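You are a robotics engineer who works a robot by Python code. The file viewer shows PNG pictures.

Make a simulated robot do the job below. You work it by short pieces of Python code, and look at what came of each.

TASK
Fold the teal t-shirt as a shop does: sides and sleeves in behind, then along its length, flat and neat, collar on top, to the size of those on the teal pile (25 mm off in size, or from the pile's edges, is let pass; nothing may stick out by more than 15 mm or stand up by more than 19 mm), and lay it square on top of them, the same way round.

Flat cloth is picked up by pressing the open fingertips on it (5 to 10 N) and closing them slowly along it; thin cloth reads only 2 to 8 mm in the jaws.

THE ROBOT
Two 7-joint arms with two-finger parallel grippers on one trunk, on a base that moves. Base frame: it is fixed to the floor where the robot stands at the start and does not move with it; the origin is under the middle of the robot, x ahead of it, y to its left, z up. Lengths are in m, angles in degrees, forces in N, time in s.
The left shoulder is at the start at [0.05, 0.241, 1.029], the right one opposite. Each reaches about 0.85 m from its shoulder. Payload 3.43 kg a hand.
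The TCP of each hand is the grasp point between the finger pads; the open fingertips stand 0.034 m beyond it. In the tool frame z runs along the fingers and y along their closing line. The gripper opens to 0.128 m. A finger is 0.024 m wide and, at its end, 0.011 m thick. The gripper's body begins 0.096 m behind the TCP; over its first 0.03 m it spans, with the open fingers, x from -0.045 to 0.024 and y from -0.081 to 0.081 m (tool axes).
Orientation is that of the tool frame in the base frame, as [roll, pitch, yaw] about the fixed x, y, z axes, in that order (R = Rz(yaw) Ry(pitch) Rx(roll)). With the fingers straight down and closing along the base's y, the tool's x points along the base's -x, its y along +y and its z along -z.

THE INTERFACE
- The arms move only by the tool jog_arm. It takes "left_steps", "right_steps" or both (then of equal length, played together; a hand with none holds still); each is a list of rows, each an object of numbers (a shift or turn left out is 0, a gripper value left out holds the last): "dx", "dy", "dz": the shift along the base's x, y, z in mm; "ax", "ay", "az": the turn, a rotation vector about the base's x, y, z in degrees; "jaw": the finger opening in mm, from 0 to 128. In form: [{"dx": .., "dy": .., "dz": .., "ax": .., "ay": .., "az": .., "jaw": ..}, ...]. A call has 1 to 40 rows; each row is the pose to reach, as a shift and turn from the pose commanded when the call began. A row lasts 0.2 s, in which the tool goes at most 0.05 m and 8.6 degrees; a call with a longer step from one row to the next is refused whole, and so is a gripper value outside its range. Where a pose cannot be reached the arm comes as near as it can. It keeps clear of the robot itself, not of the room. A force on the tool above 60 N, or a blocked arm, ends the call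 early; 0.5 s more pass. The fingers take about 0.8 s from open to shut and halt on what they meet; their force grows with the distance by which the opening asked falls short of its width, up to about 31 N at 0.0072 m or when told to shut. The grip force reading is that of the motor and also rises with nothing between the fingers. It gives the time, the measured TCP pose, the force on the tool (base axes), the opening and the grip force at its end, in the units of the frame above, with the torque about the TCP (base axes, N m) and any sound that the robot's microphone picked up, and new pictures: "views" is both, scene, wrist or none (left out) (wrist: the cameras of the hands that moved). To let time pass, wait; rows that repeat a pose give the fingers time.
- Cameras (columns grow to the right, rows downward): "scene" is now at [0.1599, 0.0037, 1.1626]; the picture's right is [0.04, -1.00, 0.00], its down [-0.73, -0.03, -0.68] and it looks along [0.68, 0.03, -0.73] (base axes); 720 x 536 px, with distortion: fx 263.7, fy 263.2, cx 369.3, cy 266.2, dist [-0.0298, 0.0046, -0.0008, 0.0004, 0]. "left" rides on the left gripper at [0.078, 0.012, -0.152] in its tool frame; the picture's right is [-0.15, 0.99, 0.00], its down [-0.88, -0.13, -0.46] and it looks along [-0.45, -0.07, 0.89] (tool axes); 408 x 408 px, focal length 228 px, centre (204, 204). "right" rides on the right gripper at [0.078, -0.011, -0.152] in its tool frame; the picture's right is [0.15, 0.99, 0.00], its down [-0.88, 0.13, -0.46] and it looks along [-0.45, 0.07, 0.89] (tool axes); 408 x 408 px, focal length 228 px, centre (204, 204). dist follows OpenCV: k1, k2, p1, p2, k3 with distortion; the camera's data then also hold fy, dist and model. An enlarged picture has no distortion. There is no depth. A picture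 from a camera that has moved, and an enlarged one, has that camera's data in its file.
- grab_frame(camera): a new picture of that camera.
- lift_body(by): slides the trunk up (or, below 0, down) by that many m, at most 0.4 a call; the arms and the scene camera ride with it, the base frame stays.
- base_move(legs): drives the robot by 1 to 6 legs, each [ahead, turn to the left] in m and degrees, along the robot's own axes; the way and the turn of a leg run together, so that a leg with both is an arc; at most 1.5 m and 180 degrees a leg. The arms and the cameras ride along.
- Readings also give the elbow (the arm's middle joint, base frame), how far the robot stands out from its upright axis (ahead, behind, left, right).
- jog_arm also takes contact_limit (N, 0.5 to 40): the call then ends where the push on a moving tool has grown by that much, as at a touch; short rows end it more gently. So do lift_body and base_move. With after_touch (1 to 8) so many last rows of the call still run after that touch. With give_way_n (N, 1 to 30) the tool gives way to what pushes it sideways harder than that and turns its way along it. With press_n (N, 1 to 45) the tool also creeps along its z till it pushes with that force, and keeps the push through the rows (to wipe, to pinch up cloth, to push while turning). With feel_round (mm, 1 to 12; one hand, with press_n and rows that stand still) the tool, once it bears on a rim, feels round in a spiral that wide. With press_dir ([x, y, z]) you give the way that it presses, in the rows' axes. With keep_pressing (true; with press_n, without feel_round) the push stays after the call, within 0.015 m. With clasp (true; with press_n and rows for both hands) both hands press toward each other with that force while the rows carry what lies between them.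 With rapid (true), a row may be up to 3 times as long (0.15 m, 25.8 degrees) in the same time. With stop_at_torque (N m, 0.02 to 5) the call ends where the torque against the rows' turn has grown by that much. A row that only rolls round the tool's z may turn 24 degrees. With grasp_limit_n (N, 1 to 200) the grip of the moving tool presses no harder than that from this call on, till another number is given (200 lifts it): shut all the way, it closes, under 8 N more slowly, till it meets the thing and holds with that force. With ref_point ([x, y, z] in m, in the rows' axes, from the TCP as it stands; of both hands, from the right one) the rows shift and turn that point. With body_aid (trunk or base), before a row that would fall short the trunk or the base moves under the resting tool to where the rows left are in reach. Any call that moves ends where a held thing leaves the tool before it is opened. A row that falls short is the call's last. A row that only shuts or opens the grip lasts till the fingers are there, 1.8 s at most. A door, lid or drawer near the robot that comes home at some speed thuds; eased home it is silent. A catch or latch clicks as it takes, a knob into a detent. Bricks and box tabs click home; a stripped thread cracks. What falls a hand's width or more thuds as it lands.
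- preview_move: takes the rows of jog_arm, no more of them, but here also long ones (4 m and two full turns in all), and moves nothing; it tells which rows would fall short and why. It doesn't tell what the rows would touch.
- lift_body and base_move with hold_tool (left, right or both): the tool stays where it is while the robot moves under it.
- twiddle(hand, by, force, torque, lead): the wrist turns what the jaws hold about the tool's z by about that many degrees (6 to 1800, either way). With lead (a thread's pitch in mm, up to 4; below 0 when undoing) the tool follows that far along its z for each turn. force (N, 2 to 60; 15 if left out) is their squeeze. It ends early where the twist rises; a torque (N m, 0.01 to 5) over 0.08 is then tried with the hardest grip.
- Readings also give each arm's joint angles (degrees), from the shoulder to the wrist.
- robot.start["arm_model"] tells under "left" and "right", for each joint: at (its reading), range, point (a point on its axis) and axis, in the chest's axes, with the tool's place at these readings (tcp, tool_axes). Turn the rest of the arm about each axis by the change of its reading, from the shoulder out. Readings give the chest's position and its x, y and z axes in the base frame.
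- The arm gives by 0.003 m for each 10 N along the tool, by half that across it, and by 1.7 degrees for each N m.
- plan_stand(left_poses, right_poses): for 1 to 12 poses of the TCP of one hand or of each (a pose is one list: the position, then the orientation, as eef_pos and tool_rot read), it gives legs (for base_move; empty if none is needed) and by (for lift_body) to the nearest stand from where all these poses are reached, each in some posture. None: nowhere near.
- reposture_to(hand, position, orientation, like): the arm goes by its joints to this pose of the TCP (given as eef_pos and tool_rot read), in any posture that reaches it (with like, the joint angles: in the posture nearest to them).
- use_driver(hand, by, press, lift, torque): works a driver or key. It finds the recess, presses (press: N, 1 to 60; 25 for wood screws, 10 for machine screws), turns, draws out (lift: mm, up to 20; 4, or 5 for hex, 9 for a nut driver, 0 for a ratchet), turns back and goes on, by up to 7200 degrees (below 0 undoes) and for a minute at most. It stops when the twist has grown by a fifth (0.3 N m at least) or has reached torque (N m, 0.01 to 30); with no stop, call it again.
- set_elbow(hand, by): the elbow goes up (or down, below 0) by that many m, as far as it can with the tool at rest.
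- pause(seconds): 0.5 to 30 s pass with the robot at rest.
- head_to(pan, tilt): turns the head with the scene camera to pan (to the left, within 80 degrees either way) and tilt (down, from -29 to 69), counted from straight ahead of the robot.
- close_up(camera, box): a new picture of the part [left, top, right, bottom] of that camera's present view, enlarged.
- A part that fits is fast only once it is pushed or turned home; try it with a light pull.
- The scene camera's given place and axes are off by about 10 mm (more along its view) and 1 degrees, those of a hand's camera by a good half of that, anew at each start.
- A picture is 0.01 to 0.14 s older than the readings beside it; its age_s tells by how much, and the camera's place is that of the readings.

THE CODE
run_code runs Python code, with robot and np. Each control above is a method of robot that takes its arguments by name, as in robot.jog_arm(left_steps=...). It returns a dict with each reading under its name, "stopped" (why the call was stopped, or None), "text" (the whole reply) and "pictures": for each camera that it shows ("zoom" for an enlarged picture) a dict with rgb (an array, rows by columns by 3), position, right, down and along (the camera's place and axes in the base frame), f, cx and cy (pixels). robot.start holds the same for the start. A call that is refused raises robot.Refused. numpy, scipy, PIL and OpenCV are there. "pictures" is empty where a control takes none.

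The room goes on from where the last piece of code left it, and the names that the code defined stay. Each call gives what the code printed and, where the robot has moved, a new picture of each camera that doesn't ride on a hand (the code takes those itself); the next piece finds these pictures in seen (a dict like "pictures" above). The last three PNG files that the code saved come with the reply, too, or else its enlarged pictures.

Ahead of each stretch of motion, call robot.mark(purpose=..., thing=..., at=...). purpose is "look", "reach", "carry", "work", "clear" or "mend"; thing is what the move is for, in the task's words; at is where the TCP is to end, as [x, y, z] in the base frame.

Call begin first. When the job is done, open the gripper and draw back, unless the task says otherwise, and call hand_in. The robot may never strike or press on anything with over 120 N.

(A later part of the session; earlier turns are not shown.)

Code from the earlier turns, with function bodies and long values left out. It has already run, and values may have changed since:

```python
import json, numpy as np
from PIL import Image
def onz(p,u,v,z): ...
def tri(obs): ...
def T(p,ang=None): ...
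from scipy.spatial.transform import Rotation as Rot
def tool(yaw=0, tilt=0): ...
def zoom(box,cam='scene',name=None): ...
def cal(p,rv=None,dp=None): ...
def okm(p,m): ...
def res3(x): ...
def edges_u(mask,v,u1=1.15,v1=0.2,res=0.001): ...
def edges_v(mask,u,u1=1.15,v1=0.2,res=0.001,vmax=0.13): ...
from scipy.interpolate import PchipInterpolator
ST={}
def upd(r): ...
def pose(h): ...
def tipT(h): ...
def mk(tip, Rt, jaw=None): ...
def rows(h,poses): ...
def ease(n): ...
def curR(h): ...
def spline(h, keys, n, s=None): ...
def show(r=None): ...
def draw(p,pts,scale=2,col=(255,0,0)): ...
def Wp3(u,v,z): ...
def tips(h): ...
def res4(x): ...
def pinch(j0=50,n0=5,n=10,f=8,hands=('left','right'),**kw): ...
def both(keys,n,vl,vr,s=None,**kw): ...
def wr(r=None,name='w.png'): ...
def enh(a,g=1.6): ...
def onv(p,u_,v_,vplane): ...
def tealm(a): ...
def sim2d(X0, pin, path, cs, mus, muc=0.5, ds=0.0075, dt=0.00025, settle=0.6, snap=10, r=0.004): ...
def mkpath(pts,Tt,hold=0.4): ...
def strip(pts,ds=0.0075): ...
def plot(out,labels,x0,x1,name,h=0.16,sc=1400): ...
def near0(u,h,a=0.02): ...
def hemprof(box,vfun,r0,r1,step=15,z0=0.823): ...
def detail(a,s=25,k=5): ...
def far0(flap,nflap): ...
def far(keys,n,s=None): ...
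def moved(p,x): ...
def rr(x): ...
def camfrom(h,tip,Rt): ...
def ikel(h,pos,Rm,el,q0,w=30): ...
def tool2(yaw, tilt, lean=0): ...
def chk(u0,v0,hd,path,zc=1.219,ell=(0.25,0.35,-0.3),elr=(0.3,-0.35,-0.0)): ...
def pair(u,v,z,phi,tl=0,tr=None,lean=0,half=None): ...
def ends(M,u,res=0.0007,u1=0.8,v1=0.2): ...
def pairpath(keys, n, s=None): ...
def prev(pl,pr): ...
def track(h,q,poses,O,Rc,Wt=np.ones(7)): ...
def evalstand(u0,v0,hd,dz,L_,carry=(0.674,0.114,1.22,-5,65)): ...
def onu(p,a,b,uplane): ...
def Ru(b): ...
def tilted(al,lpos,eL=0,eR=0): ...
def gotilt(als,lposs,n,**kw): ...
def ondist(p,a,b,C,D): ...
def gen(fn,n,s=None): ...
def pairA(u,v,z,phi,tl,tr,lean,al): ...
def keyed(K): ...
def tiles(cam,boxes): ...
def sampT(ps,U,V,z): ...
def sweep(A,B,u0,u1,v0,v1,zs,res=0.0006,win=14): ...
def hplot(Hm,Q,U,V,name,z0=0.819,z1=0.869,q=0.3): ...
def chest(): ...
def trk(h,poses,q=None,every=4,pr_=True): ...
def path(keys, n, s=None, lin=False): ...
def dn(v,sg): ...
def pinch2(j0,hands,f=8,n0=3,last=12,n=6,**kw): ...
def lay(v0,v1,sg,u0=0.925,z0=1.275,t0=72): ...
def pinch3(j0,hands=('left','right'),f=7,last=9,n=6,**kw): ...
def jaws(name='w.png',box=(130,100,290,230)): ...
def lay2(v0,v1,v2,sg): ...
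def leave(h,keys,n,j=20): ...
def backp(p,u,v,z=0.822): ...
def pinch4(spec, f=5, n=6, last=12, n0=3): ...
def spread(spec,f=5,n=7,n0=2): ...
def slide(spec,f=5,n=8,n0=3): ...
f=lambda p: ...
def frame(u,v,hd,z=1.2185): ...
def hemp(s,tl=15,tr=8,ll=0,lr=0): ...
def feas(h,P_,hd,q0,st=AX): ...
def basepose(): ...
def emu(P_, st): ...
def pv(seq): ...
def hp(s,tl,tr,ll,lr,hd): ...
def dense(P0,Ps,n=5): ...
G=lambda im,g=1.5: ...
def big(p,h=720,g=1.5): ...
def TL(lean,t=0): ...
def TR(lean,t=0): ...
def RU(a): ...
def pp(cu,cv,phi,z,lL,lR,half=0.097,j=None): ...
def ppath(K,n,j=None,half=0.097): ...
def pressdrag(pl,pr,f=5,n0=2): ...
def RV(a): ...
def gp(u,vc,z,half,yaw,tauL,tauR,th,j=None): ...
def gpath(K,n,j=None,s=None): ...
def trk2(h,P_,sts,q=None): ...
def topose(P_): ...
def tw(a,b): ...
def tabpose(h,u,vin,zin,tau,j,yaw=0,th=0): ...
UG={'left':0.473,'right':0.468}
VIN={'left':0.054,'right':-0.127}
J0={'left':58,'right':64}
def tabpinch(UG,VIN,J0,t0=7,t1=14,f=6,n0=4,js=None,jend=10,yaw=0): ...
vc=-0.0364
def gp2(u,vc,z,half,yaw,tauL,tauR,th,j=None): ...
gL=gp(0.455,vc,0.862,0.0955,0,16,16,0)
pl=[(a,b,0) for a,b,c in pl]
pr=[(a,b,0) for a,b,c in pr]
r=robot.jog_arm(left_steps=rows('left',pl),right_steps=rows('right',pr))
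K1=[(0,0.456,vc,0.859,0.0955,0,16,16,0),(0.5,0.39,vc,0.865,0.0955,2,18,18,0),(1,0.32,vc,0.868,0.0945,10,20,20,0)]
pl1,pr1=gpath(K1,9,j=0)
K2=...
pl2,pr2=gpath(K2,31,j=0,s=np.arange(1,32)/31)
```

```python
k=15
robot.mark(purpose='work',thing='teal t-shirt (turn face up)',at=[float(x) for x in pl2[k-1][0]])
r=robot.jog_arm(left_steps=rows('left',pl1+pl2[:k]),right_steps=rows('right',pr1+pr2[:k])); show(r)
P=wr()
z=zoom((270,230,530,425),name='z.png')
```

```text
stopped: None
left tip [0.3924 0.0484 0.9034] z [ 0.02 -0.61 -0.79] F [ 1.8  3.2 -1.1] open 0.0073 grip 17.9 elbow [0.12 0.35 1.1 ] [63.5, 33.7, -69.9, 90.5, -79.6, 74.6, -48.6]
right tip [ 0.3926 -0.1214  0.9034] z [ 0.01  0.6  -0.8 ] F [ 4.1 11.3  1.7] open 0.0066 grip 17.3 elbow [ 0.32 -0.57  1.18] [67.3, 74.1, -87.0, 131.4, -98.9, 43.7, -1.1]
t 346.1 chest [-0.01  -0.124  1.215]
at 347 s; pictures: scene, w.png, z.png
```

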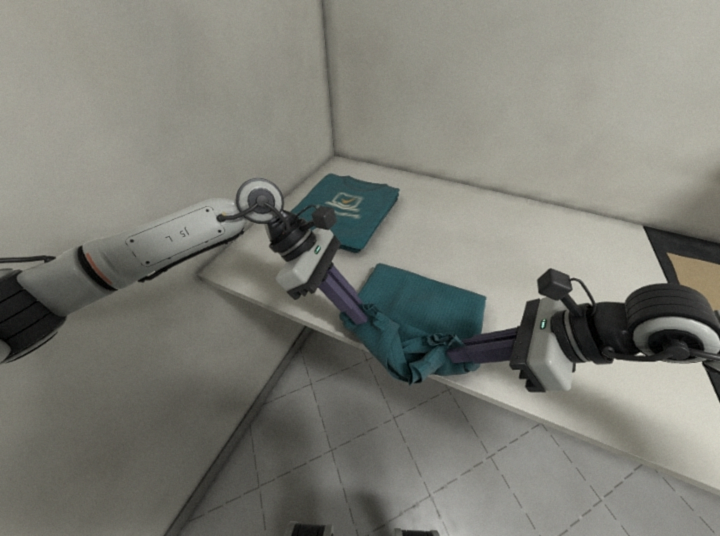

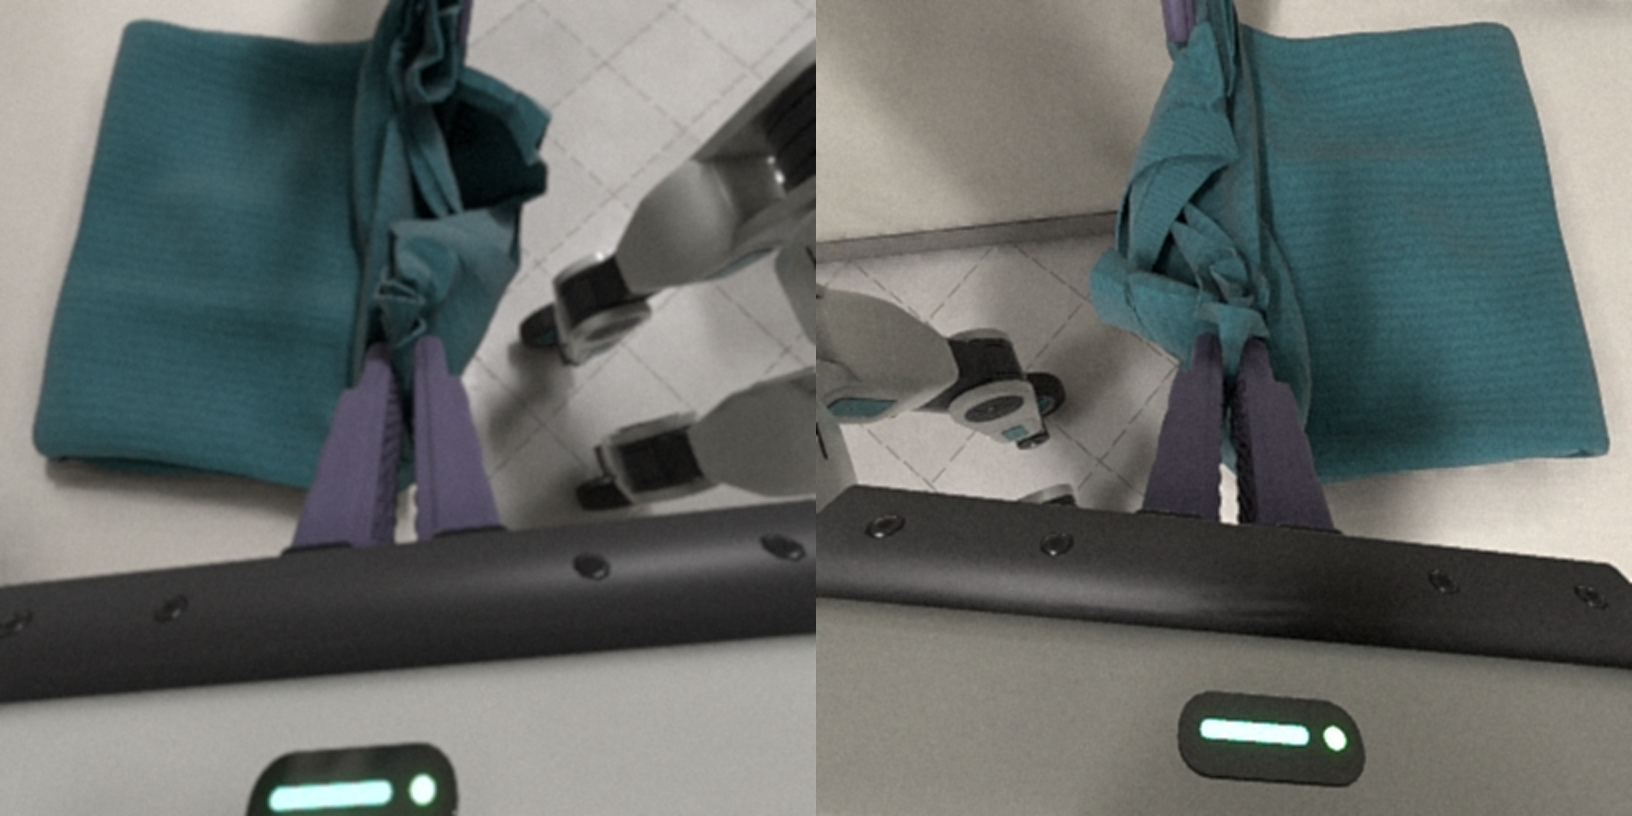

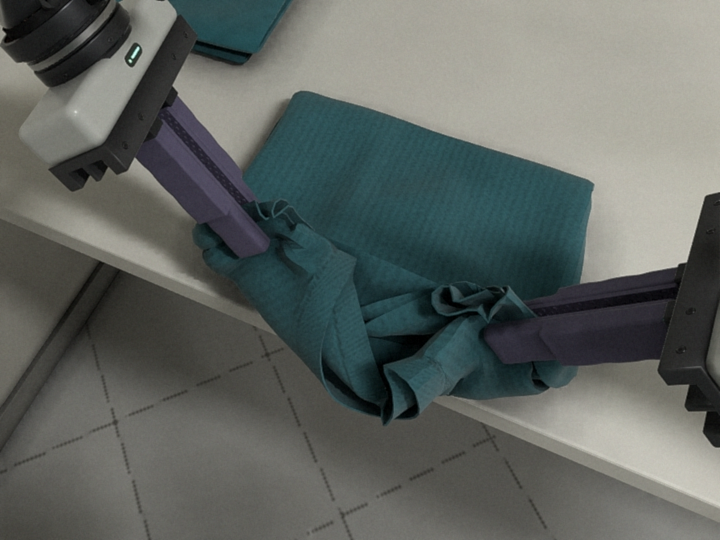

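```python
K2b=[(0,0.3925,vc,0.9034,0.085,102,37.5,37.5,0.5),(0.3,0.43,vc,0.906,0.090,138,31,31,4),(0.6,0.48,vc,0.905,0.096,170,22,22,8),(1,0.53,vc,0.903,0.0975,180,16,17,12)]
print(Rot.from_matrix(RU(37.5)@curR('left')@tool(0,0).T).as_rotvec(degrees=True))
pl,pr=gpath(K2b,14,j=0,s=np.arange(1,15)/14)
if prev([pose('left')+(0,)]+pl,[pose('right')+(0,)]+pr):
    robot.mark(purpose='work',thing='teal t-shirt (turn face up)',at=[float(x) for x in pl[-1][0]])
    r=robot.jog_arm(left_steps=rows('left',pl),right_steps=rows('right',pr)); show(r)
    P=wr()
    z=zoom((290,210,530,390),name='z.png')
```

```text
[ -0.84431369  -0.5944166  103.18692197]
every row is in reach
max step 0.012 9.0
Traceback (most recent call last):
  File "code143", line 6, in <module>
    r=robot.jog_arm(left_steps=rows('left',pl),right_steps=rows('right',pr)); show(r)
Refused: row 6 steps farther than a row can; nothing moved
at 347 s; pictures: scene
```

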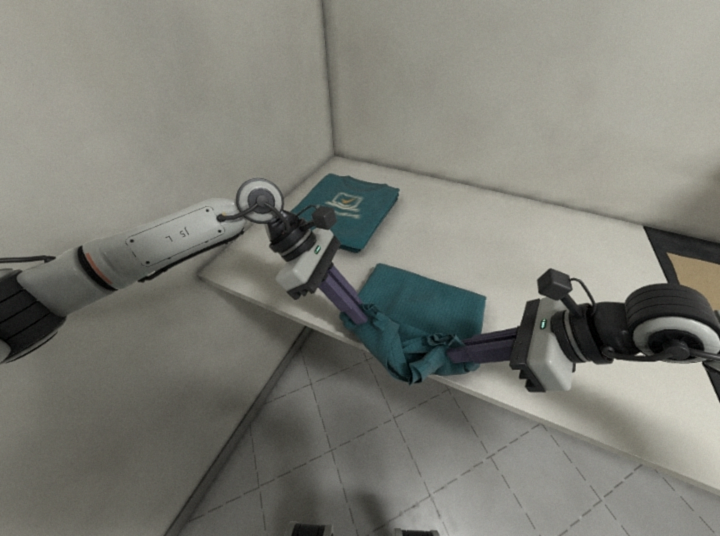

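```python
pl,pr=gpath(K2b,17,j=0,s=np.arange(1,18)/17)
if prev([pose('left')+(0,)]+pl,[pose('right')+(0,)]+pr):
    robot.mark(purpose='work',thing='teal t-shirt (turn face up)',at=[float(x) for x in pl[-1][0]])
    r=robot.jog_arm(left_steps=rows('left',pl),right_steps=rows('right',pr)); show(r)
    P=wr()
    z=zoom((290,210,530,390),name='z.png')
```

```text
every row is in reach
max step 0.01 7.4
stopped: None
left tip [0.5298 0.059  0.9034] z [ 0.2  -0.29 -0.94] F [ 2.  -2.9 -0.9] open 0.0077 grip 18.9 elbow [0.21 0.28 1.15] [76.9, 13.8, -79.1, 67.6, -96.0, 73.5, 28.4]
right tip [ 0.53   -0.1318  0.9031] z [ 0.2   0.3  -0.93] F [ 2.7 15.8  0.9] open 0.007 grip 18.5 elbow [ 0.38 -0.5   1.17] [74.8, 56.6, -82.8, 111.5, -107.3, 67.9, 75.5]
t 350.3 chest [-0.01  -0.124  1.216]
at 350 s; pictures: scene, w.png, z.png
```

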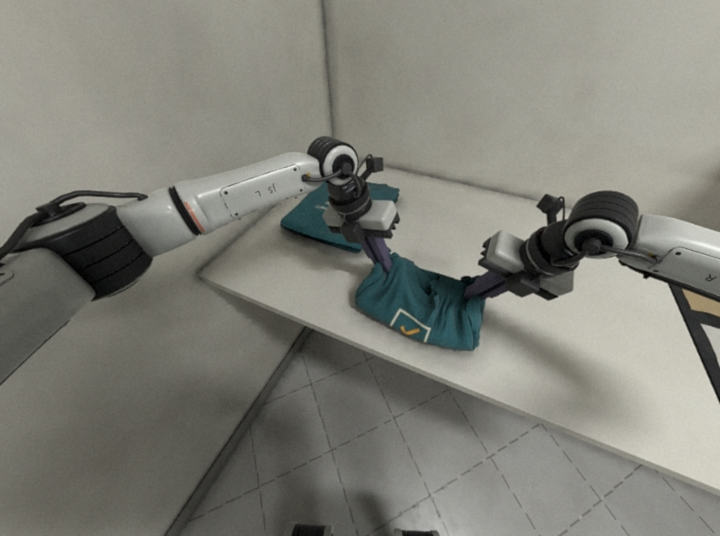

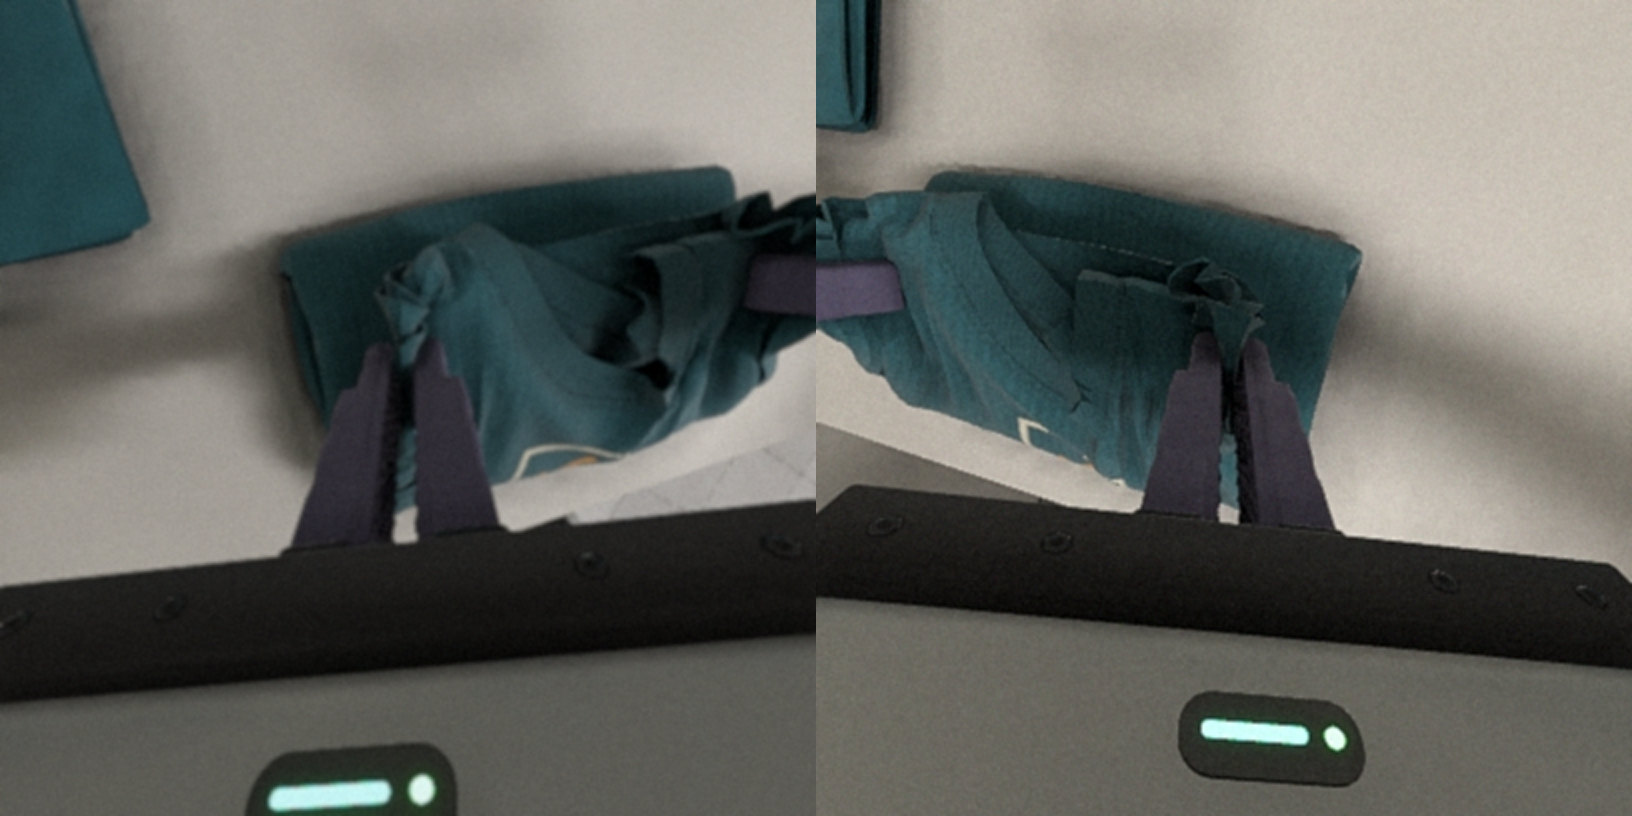

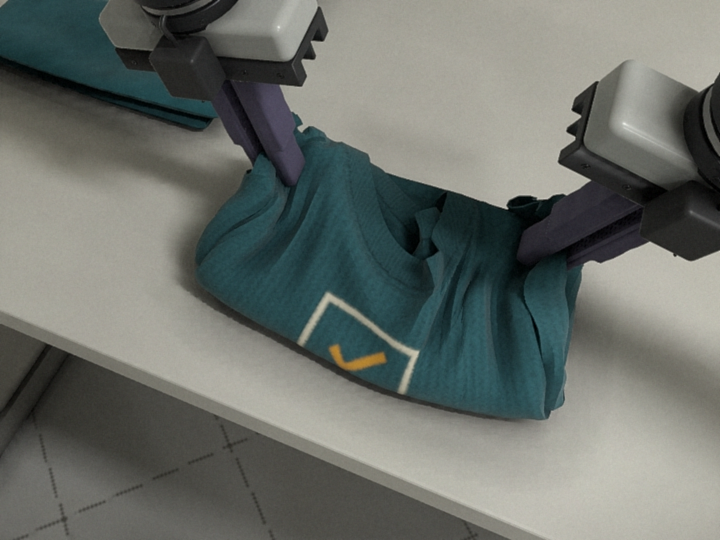

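```python
u0,v0,h0=basepose(); S0=(u0,v0,h0); D=0.229
SC2=(u0+D*np.cos(np.radians(h0)),v0+D*np.sin(np.radians(h0)),h0); print(SC2)
ks=[((0.62,vc,0.90,0.094,180,14,16,12),S0),((0.62,vc,0.90,0.094,180,14,16,12),SC2),((0.75,vc,0.90,0.094,180,12,16,20),SC2),((0.9,vc,0.90,0.094,180,10,16,36),SC2),((0.9,vc,0.85,0.094,180,10,16,36),SC2)]
sq=[gp(*k)+(s,) for k,s in ks]
a,b=pv(sq); trk2('left',a,[s for k,s in ks]); trk2('right',b,[s for k,s in ks])
```

```text
(np.float64(0.20323327939094937), np.float64(-0.0389574509726769), np.float64(20.909060617259517))
left hand would fall short: row 1, 5 (row 1: the arm is stretched; short by 0.007 m and 0.0 degrees; the last pose is in reach with the trunk moved by -0.05 m; with body_aid the robot looks for a place from which the rows are in reach)
  left [ 83. -16. -75.   9. -94.  73.  -0.] [0.26 0.12 1.18] 0.0062
  left [  76.   19.  -85.  103. -107.   75.   61.] [0.41 0.38 1.15] 0.0
  left [  78.    6.  -85.   75. -109.   68.   47.] [0.44 0.32 1.15] 0.0
  left [  77.  -13.  -84.   34. -113.   48.   26.] [0.47 0.22 1.15] 0.0
  left [  72.  -18.  -84.   23. -111.   42.   19.] [0.46 0.19 1.13] 0.0
  right [  77.   48.  -82.   88. -101.   68.   60.] [ 0.4  -0.46  1.17] 0.0
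  right [  70.   78.  -85.  141. -115.   67.   86.] [ 0.52 -0.5   1.19] 0.0
  right [  72.   72.  -84.  121. -115.   62.   72.] [ 0.54 -0.48  1.18] 0.0
  right [  71.   63.  -84.   99. -127.   49.   64.] [ 0.57 -0.44  1.16] 0.0
  right [  66.   60.  -86.   95. -132.   43.   68.] [ 0.58 -0.44  1.15] 0.0
at 350 s; pictures: scene
```

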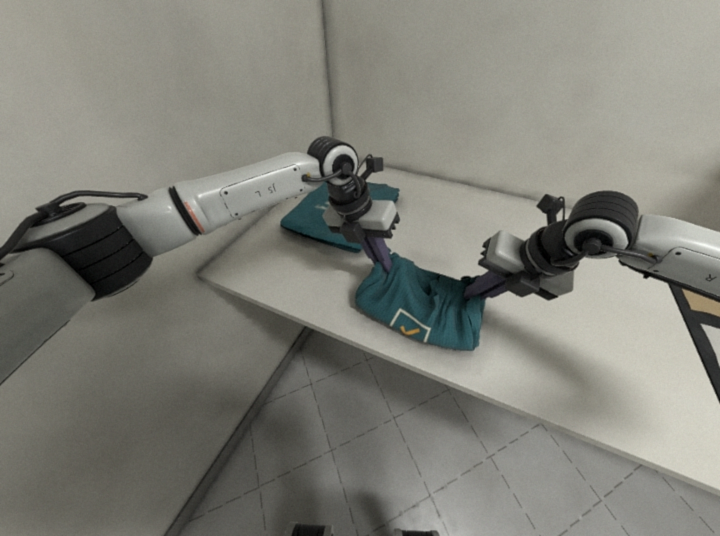

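```python
def gq(u,vc,z,half,tauL,tauR,thL,thR,j=0,yaw=180):
    return mk((u,vc+half,z),RV(thL)@RU(-tauL)@tool(yaw,0),j),mk((u,vc-half,z),RV(thR)@RU(tauR)@tool(-yaw,0),j)
def qpath(K,n,j=0,s=None,yaw=180):
    K=np.array(K,float); pc=PchipInterpolator(K[:,0],K[:,1:]); o=[gq(*pc(t),j=j,yaw=yaw) for t in (ease(n) if s is None else s)]
    return [a for a,b in o],[b for a,b in o]
pl,pr=qpath([(0,0.53,vc,0.903,0.0955,16,17,12,12),(0.3,0.555,vc,0.906,0.094,15.5,17,14,12),(1,0.62,vc,0.915,0.094,14,16,19,11)],7)
e=gq(0.62,vc,0.915,0.094,14,16,19,11); pv([e+(SC2,)])
if prev(pl,pr):
    robot.mark(purpose='work',thing='teal t-shirt (turn face up)',at=[float(x) for x in pl[-1][0]])
    r=robot.jog_arm(left_steps=rows('left',pl),right_steps=rows('right',pr)); show(r)
    z=zoom((290,200,530,380),name='z.png')
```

```text
every row is in reach
every row is in reach
max step 0.016 1.3
stopped: None
left tip [0.6194 0.0576 0.9142] z [ 0.31 -0.24 -0.92] F [ 0.8 -1.3 -1.5] open 0.0077 grip 18.8 elbow [0.25 0.2  1.17] [80.5, -1.7, -78.5, 39.2, -97.4, 68.4, 15.5]
right tip [ 0.6189 -0.1306  0.9151] z [ 0.18  0.28 -0.94] F [ 1.1 15.1  0.2] open 0.007 grip 18.9 elbow [ 0.4  -0.46  1.17] [77.6, 47.9, -80.2, 87.9, -99.4, 71.0, 58.8]
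t 352.3 chest [-0.01  -0.124  1.216]
at 352 s; pictures: scene, z.png
```

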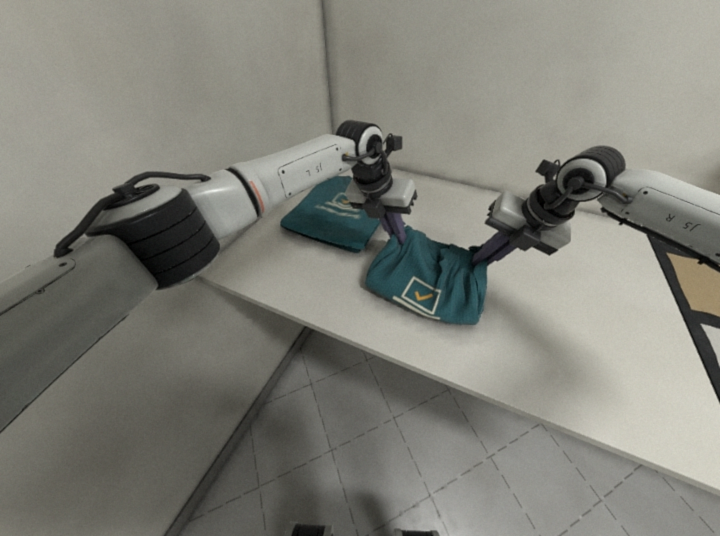

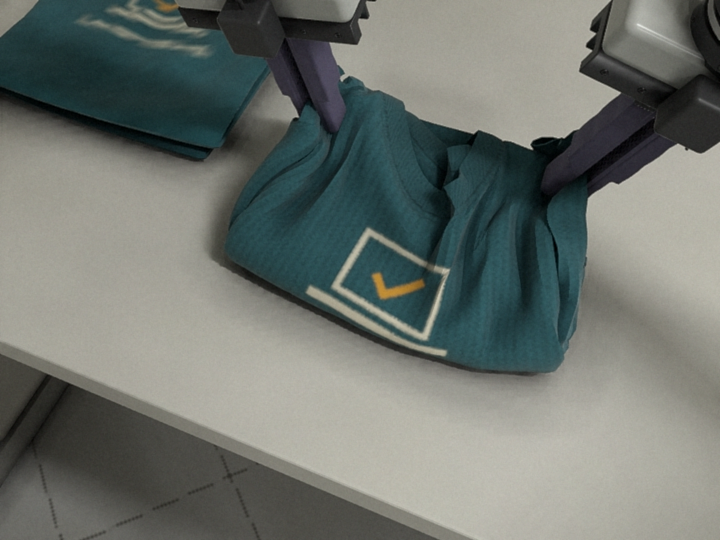

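```python
robot.mark(purpose='work',thing='teal t-shirt (turn face up)',at=[float(x) for x in ST['left_eef_pos']])
r=robot.base_move(legs=[[0.225,0]],hold_tool='both'); show(r); print(basepose(),ST['stands out'])
P=wr()
```

```text
stopped: None
left tip [0.6198 0.0582 0.9147] z [ 0.32 -0.24 -0.92] F [ 3.  -2.4  0.5] open 0.0077 grip 19.1 elbow [0.4  0.39 1.15] [76.8, 21.3, -85.9, 109.3, -113.3, 72.8, 65.6]
right tip [ 0.6201 -0.1313  0.9149] z [ 0.18  0.28 -0.94] F [ 3.1 16.8  1.2] open 0.007 grip 18.7 elbow [ 0.52 -0.5   1.19] [71.3, 77.6, -81.7, 139.9, -109.3, 69.4, 83.7]
t 357.5 chest [ 0.2   -0.044  1.215]
(np.float64(0.19901122666454998), np.float64(-0.04289314235948588), np.float64(20.809060617259515)) [0.47, 0.28, 0.39, 0.6]
at 358 s; pictures: scene, w.png
```

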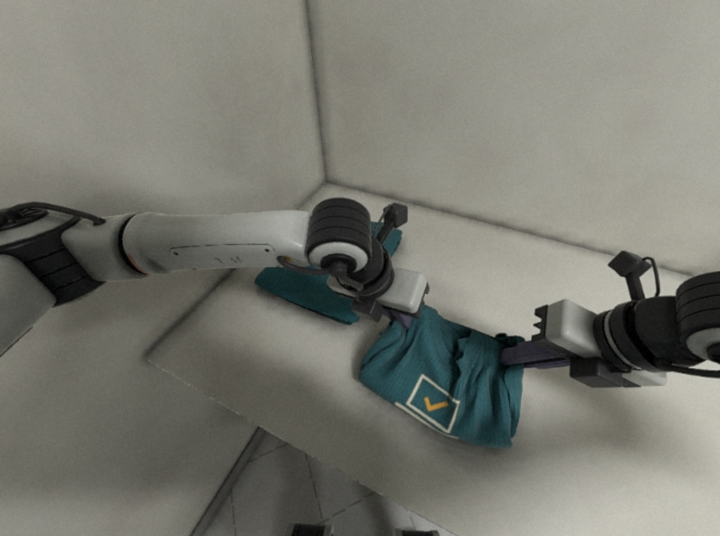

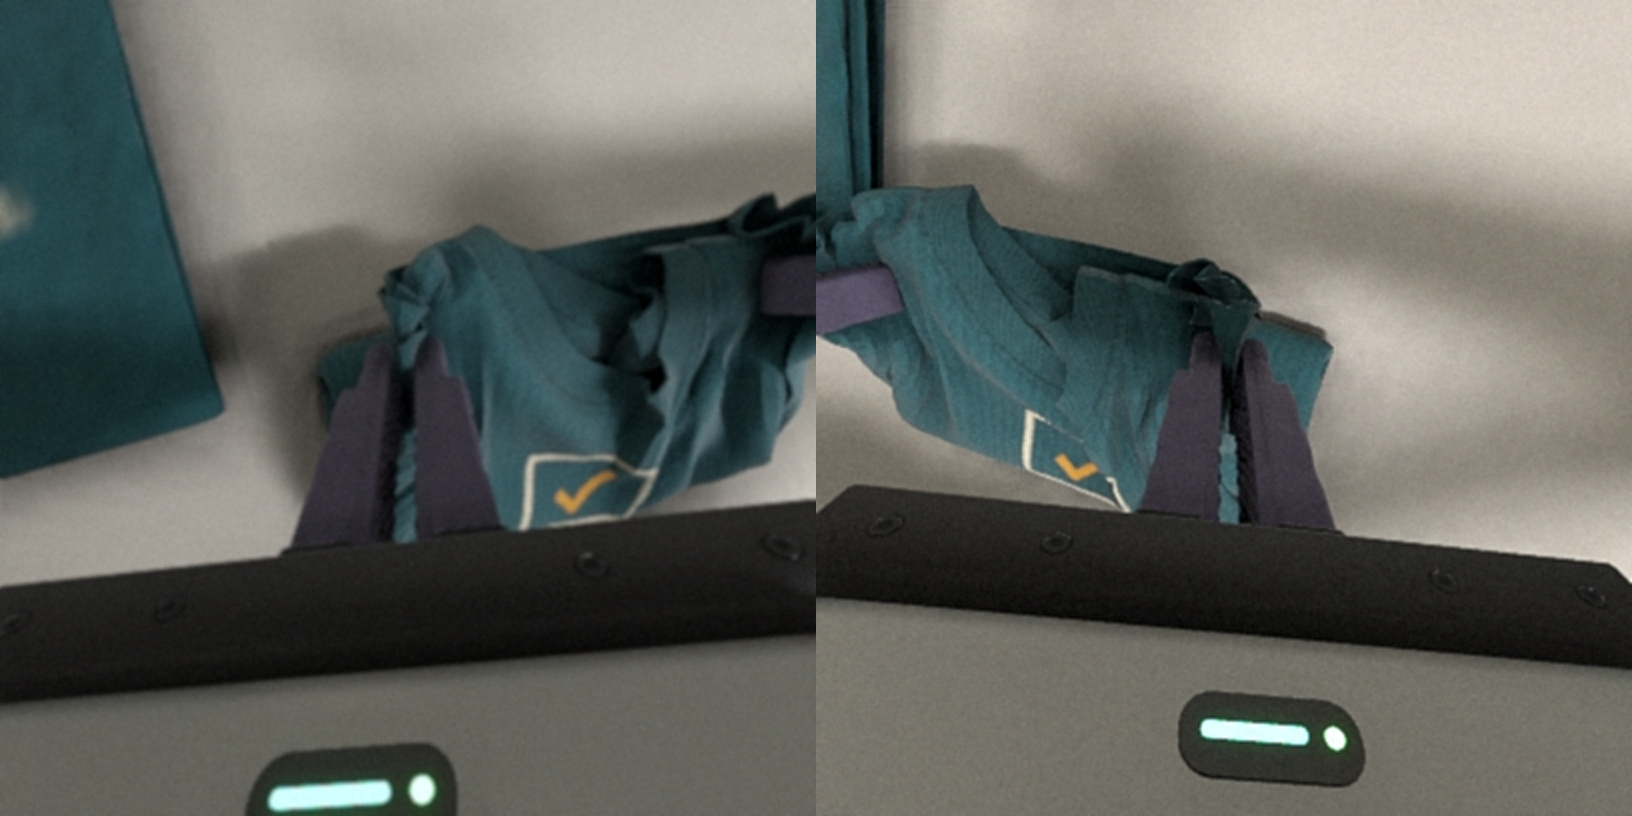

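```python
pl,pr=qpath([(0,0.62,vc,0.915,0.094,14,16,19,11),(0.5,0.705,vc,0.935,0.094,13,16,22,18),(1,0.79,vc,0.95,0.094,12,16,26,26)],12)
if prev(pl,pr):
    robot.mark(purpose='work',thing='teal t-shirt (turn face up)',at=[float(x) for x in pl[-1][0]])
    r=robot.jog_arm(left_steps=rows('left',pl),right_steps=rows('right',pr)); show(r)
    z=zoom((320,230,580,425),name='z.png'); P=wr()
```

```text
every row is in reach
max step 0.018 1.6
stopped: None
left tip [0.7897 0.0562 0.95  ] z [ 0.43 -0.21 -0.88] F [ 2.4 -1.5 -1.4] open 0.0077 grip 18.1 elbow [0.45 0.31 1.17] [81.4, 3.8, -82.3, 70.3, -109.8, 66.8, 43.7]
right tip [ 0.7896 -0.1292  0.95  ] z [ 0.42  0.28 -0.86] F [ 2.2 13.5  1.9] open 0.007 grip 18.5 elbow [ 0.55 -0.48  1.18] [72.9, 70.3, -76.6, 118.2, -114.7, 65.6, 68.7]
t 361.0 chest [ 0.2   -0.044  1.215]
at 361 s; pictures: scene, z.png, w.png
```

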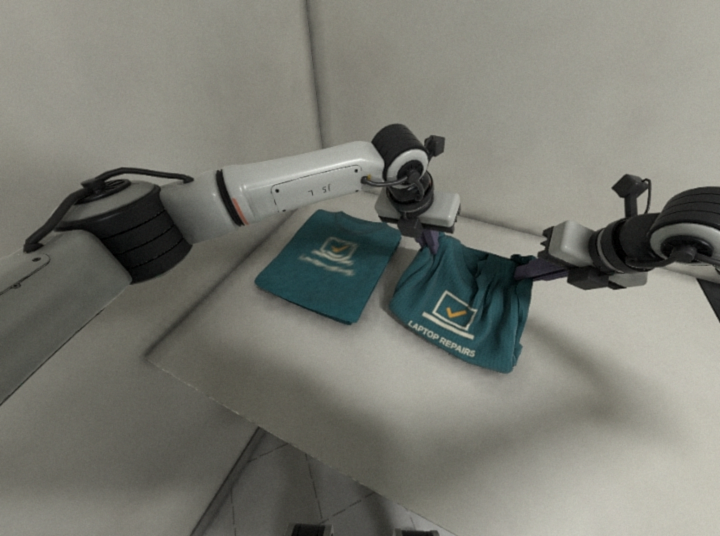

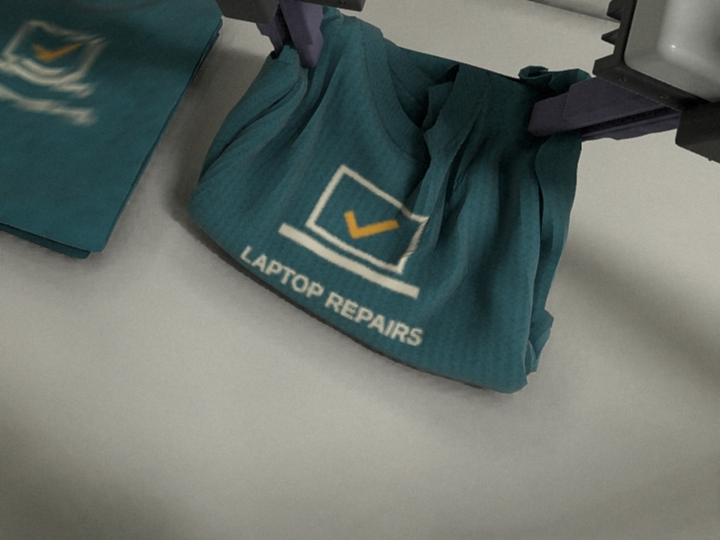

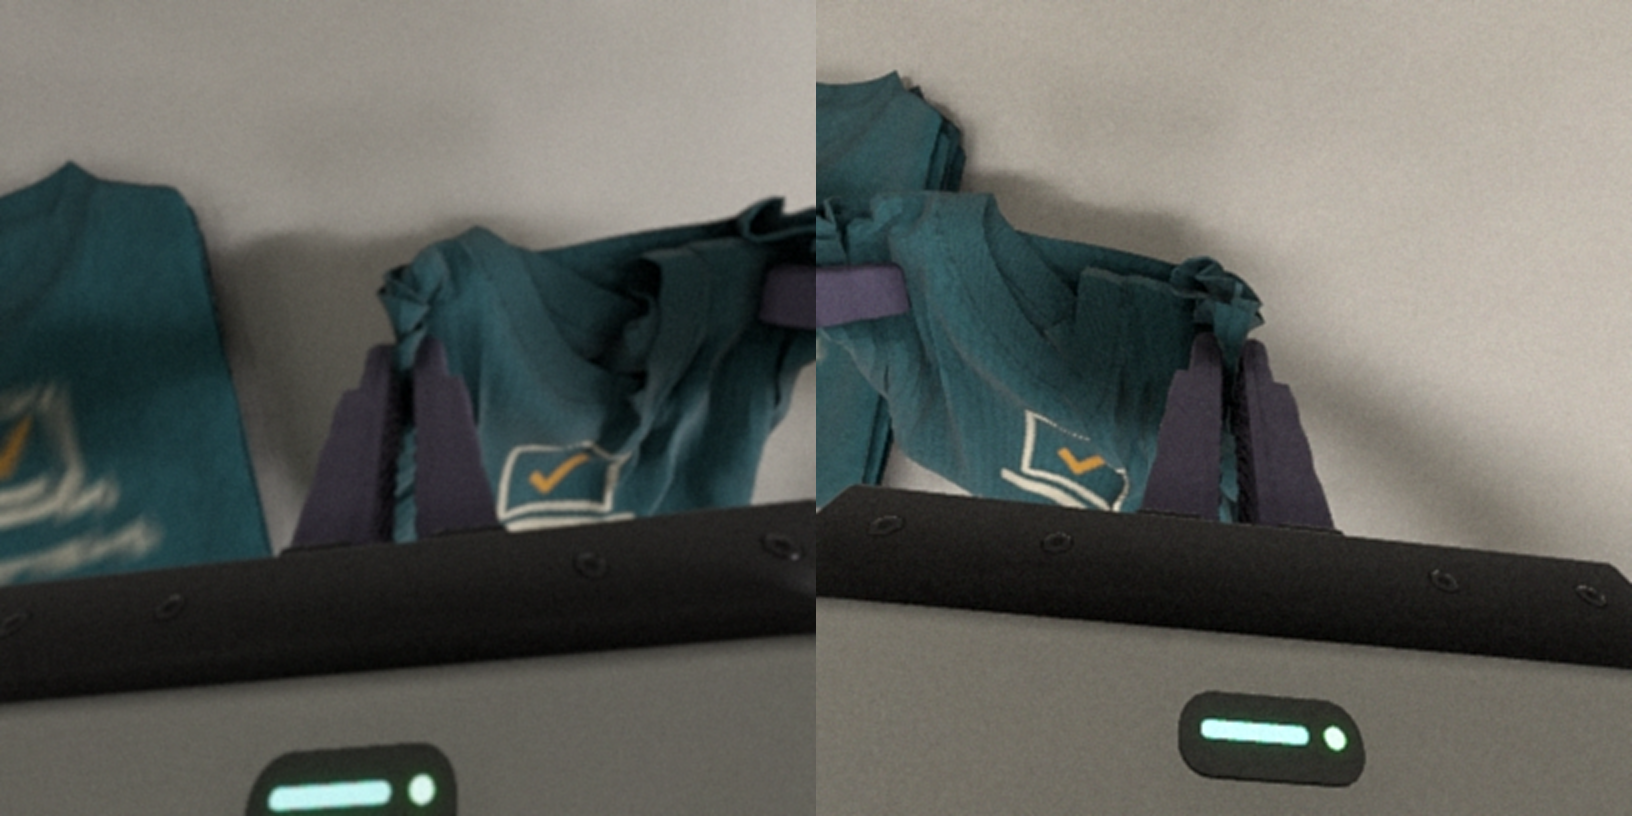

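```python
zs=cal(zoom((370,230,550,385),name='z.png'))
z2=zoom((440,280,560,385)); Image.fromarray(np.clip(255*(z2['rgb']/255.)**(1/1.7),0,255).astype(np.uint8)).save('z2.png')
zl=zoom((230,180,390,300),cam='left'); Image.fromarray(np.clip(255*(zl['rgb']/255.)**(1/1.5),0,255).astype(np.uint8)).save('z3.png')
print(zs['rgb'].shape,zl['rgb'].shape)
```

```text
(540, 720, 3) (408, 408, 3)
at 361 s; pictures: z.png, z2.png, z3.png
```

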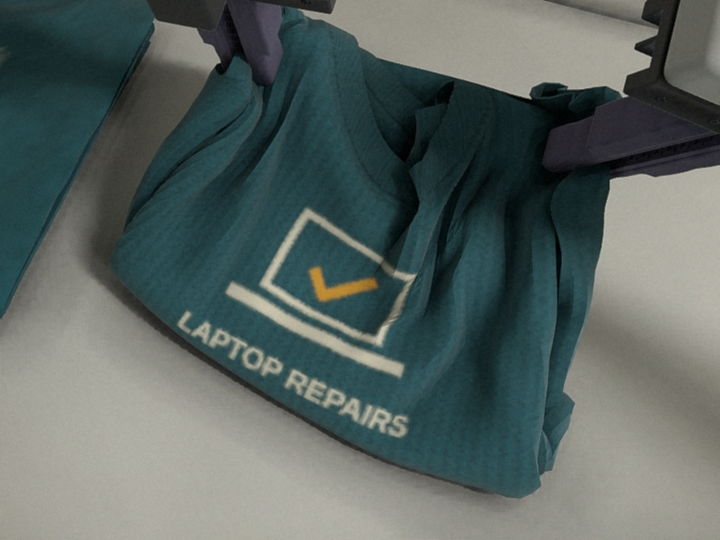

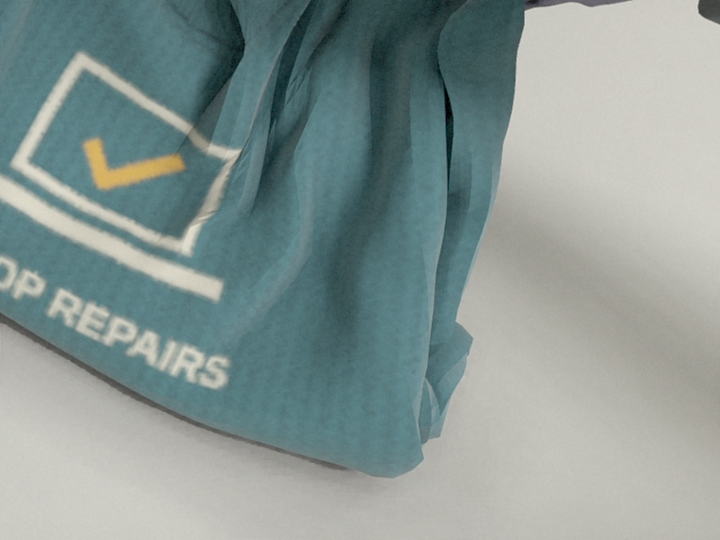

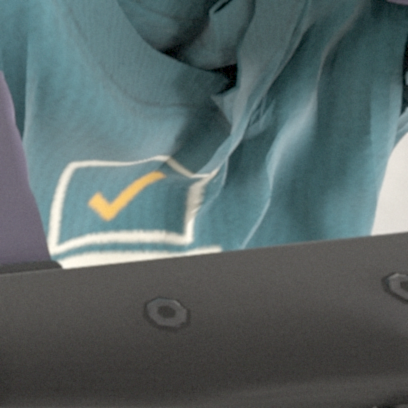

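```python
for nme,a,b in [('scr TL',(305,211),(70,164)),('scr BL',(263,282),(53,252)),('scr BR',(380,342),(188,240)),('tick',(322,299),(107,219)),('base R',(402,370),(220,250))]:
    X,e=tri([(zs,*a),(zl,*b)]); print(nme,T(X).round(3),e)
for nme,a,z in [('loop L',(113,268),0.835),('loop mid',(330,430),0.835),('loop R',(520,497),0.835),('hook tip R',(573,403),0.83)]:
    print(nme,T(onz(zs,*a,z)).round(3))
```

```text
scr TL [ 0.738 -0.002  0.892] [0.0014, 0.0014]
scr BL [0.693 0.008 0.868] [0.0017, 0.0017]
scr BR [ 0.681 -0.064  0.867] [0.0009, 0.0009]
tick [ 0.701 -0.027  0.861] [0.0004, 0.0004]
base R [ 0.671 -0.08   0.865] [0.0022, 0.0022]
loop L [0.686 0.103 0.835]
loop mid [ 0.633 -0.052  0.835]
loop R [ 0.637 -0.156  0.835]
hook tip R [ 0.712 -0.184  0.83 ]
at 361 s; pictures: none, as the robot has not moved
```

```python
def G2(a,g=1.7): return np.clip(255*(a/255.)**(1/g),0,255).astype(np.uint8)
a=[zoom((180,90,300,210),cam='left')['rgb'],zoom((280,85,400,205),cam='left')['rgb']]
b=[zoom((0,80,120,200),cam='right')['rgb'],zoom((110,95,230,215),cam='right')['rgb']]
Image.fromarray(G2(np.vstack([np.hstack(a),np.hstack(b)]))).resize((1224,1224),Image.LANCZOS).save('z.png')
z2=zoom((425,222,535,300)); Image.fromarray(G2(z2['rgb'])).save('z2.png')
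```

```text
at 361 s; pictures: z.png, z2.png
```

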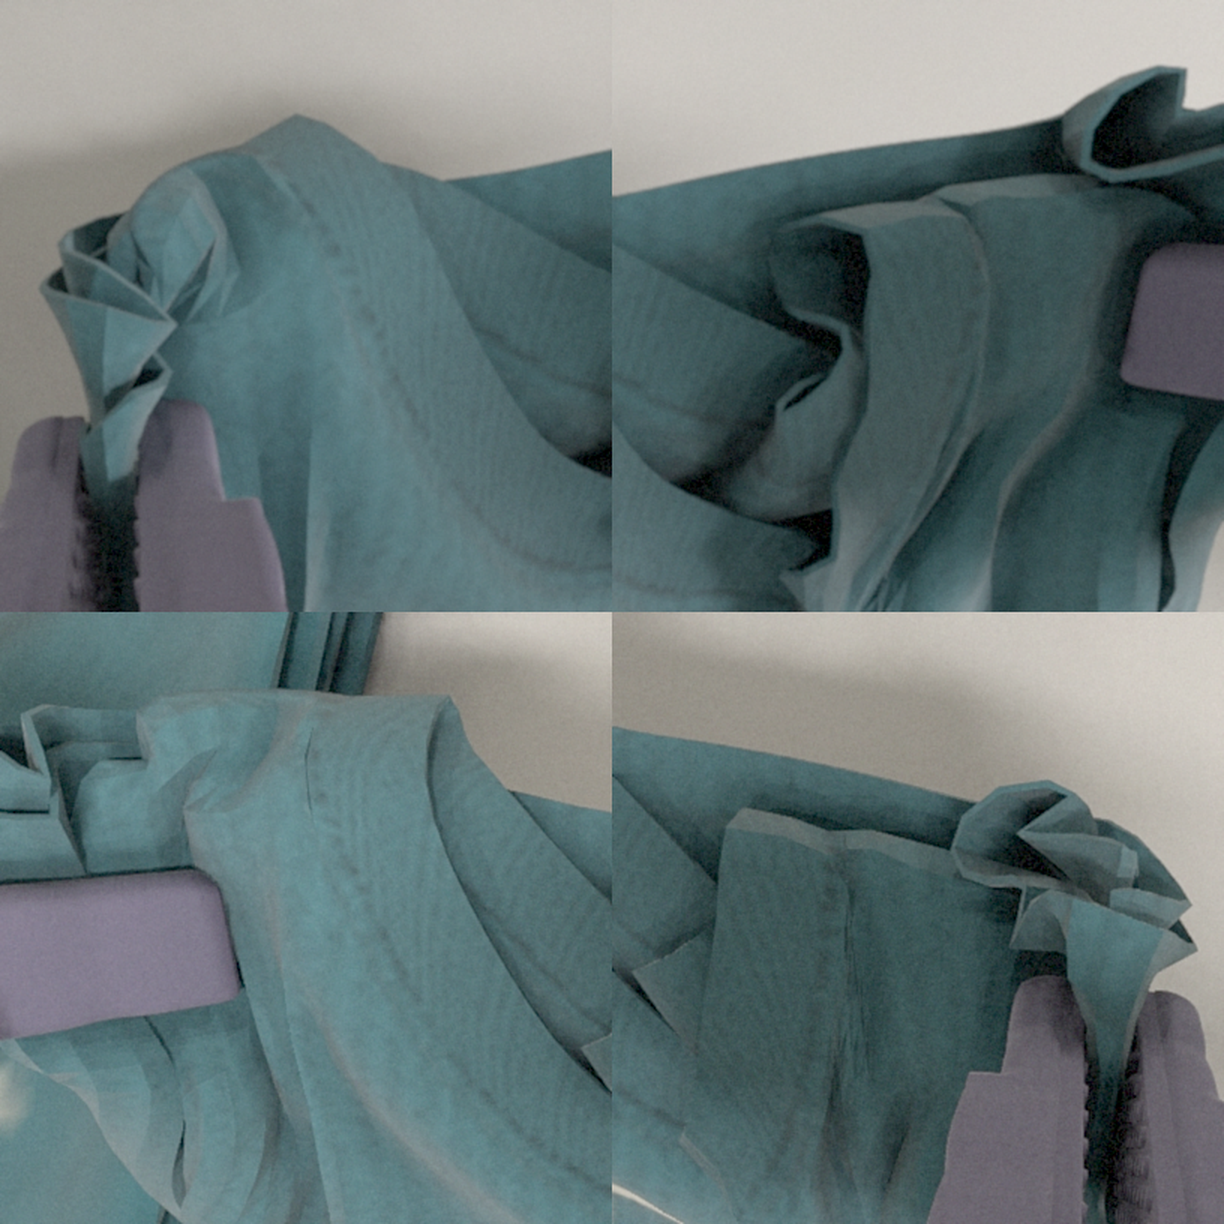

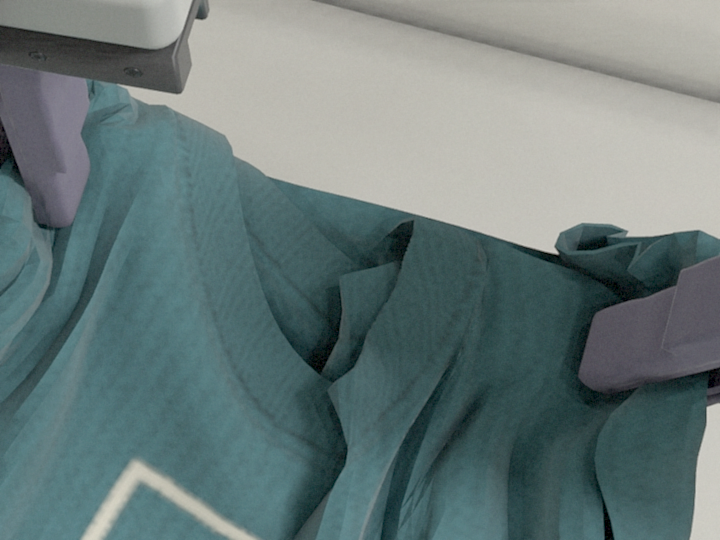

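```python
pl,pr=qpath([(0,0.79,vc,0.95,0.093,12,16,26,26),(0.5,0.828,vc,0.897,0.093,8,10,30,27),(1,0.848,vc,0.84,0.0925,2,2,32,28)],10)
ext=[gq(0.848,vc,0.83,0.15,0,0,32,28)]
pv([e+(basepose(),) for e in ext])
if prev(pl,pr):
    robot.mark(purpose='work',thing='teal t-shirt (lay it down face up)',at=[float(x) for x in pl[-1][0]])
    r=robot.jog_arm(left_steps=rows('left',pl),right_steps=rows('right',pr)); show(r)
    z=zoom((340,220,560,385),name='z.png'); P=wr()
```

```text
every row is in reach
every row is in reach
max step 0.015 1.8
stopped: None
left tip [0.8486 0.0551 0.8429] z [ 0.53 -0.04 -0.84] F [ 0.9 -2.2  2. ] open 0.0077 grip 19.0 elbow [0.46 0.23 1.13] [73.3, -11.2, -91.5, 45.1, -123.9, 53.5, 44.8]
right tip [ 0.8486 -0.1279  0.8422] z [ 0.47  0.04 -0.88] F [ 1.9 14.3  3.5] open 0.007 grip 18.1 elbow [ 0.59 -0.4   1.14] [67.9, 52.8, -85.3, 98.8, -132.3, 68.0, 75.0]
t 363.7 chest [ 0.199 -0.044  1.216]
at 364 s; pictures: scene, z.png, w.png
```

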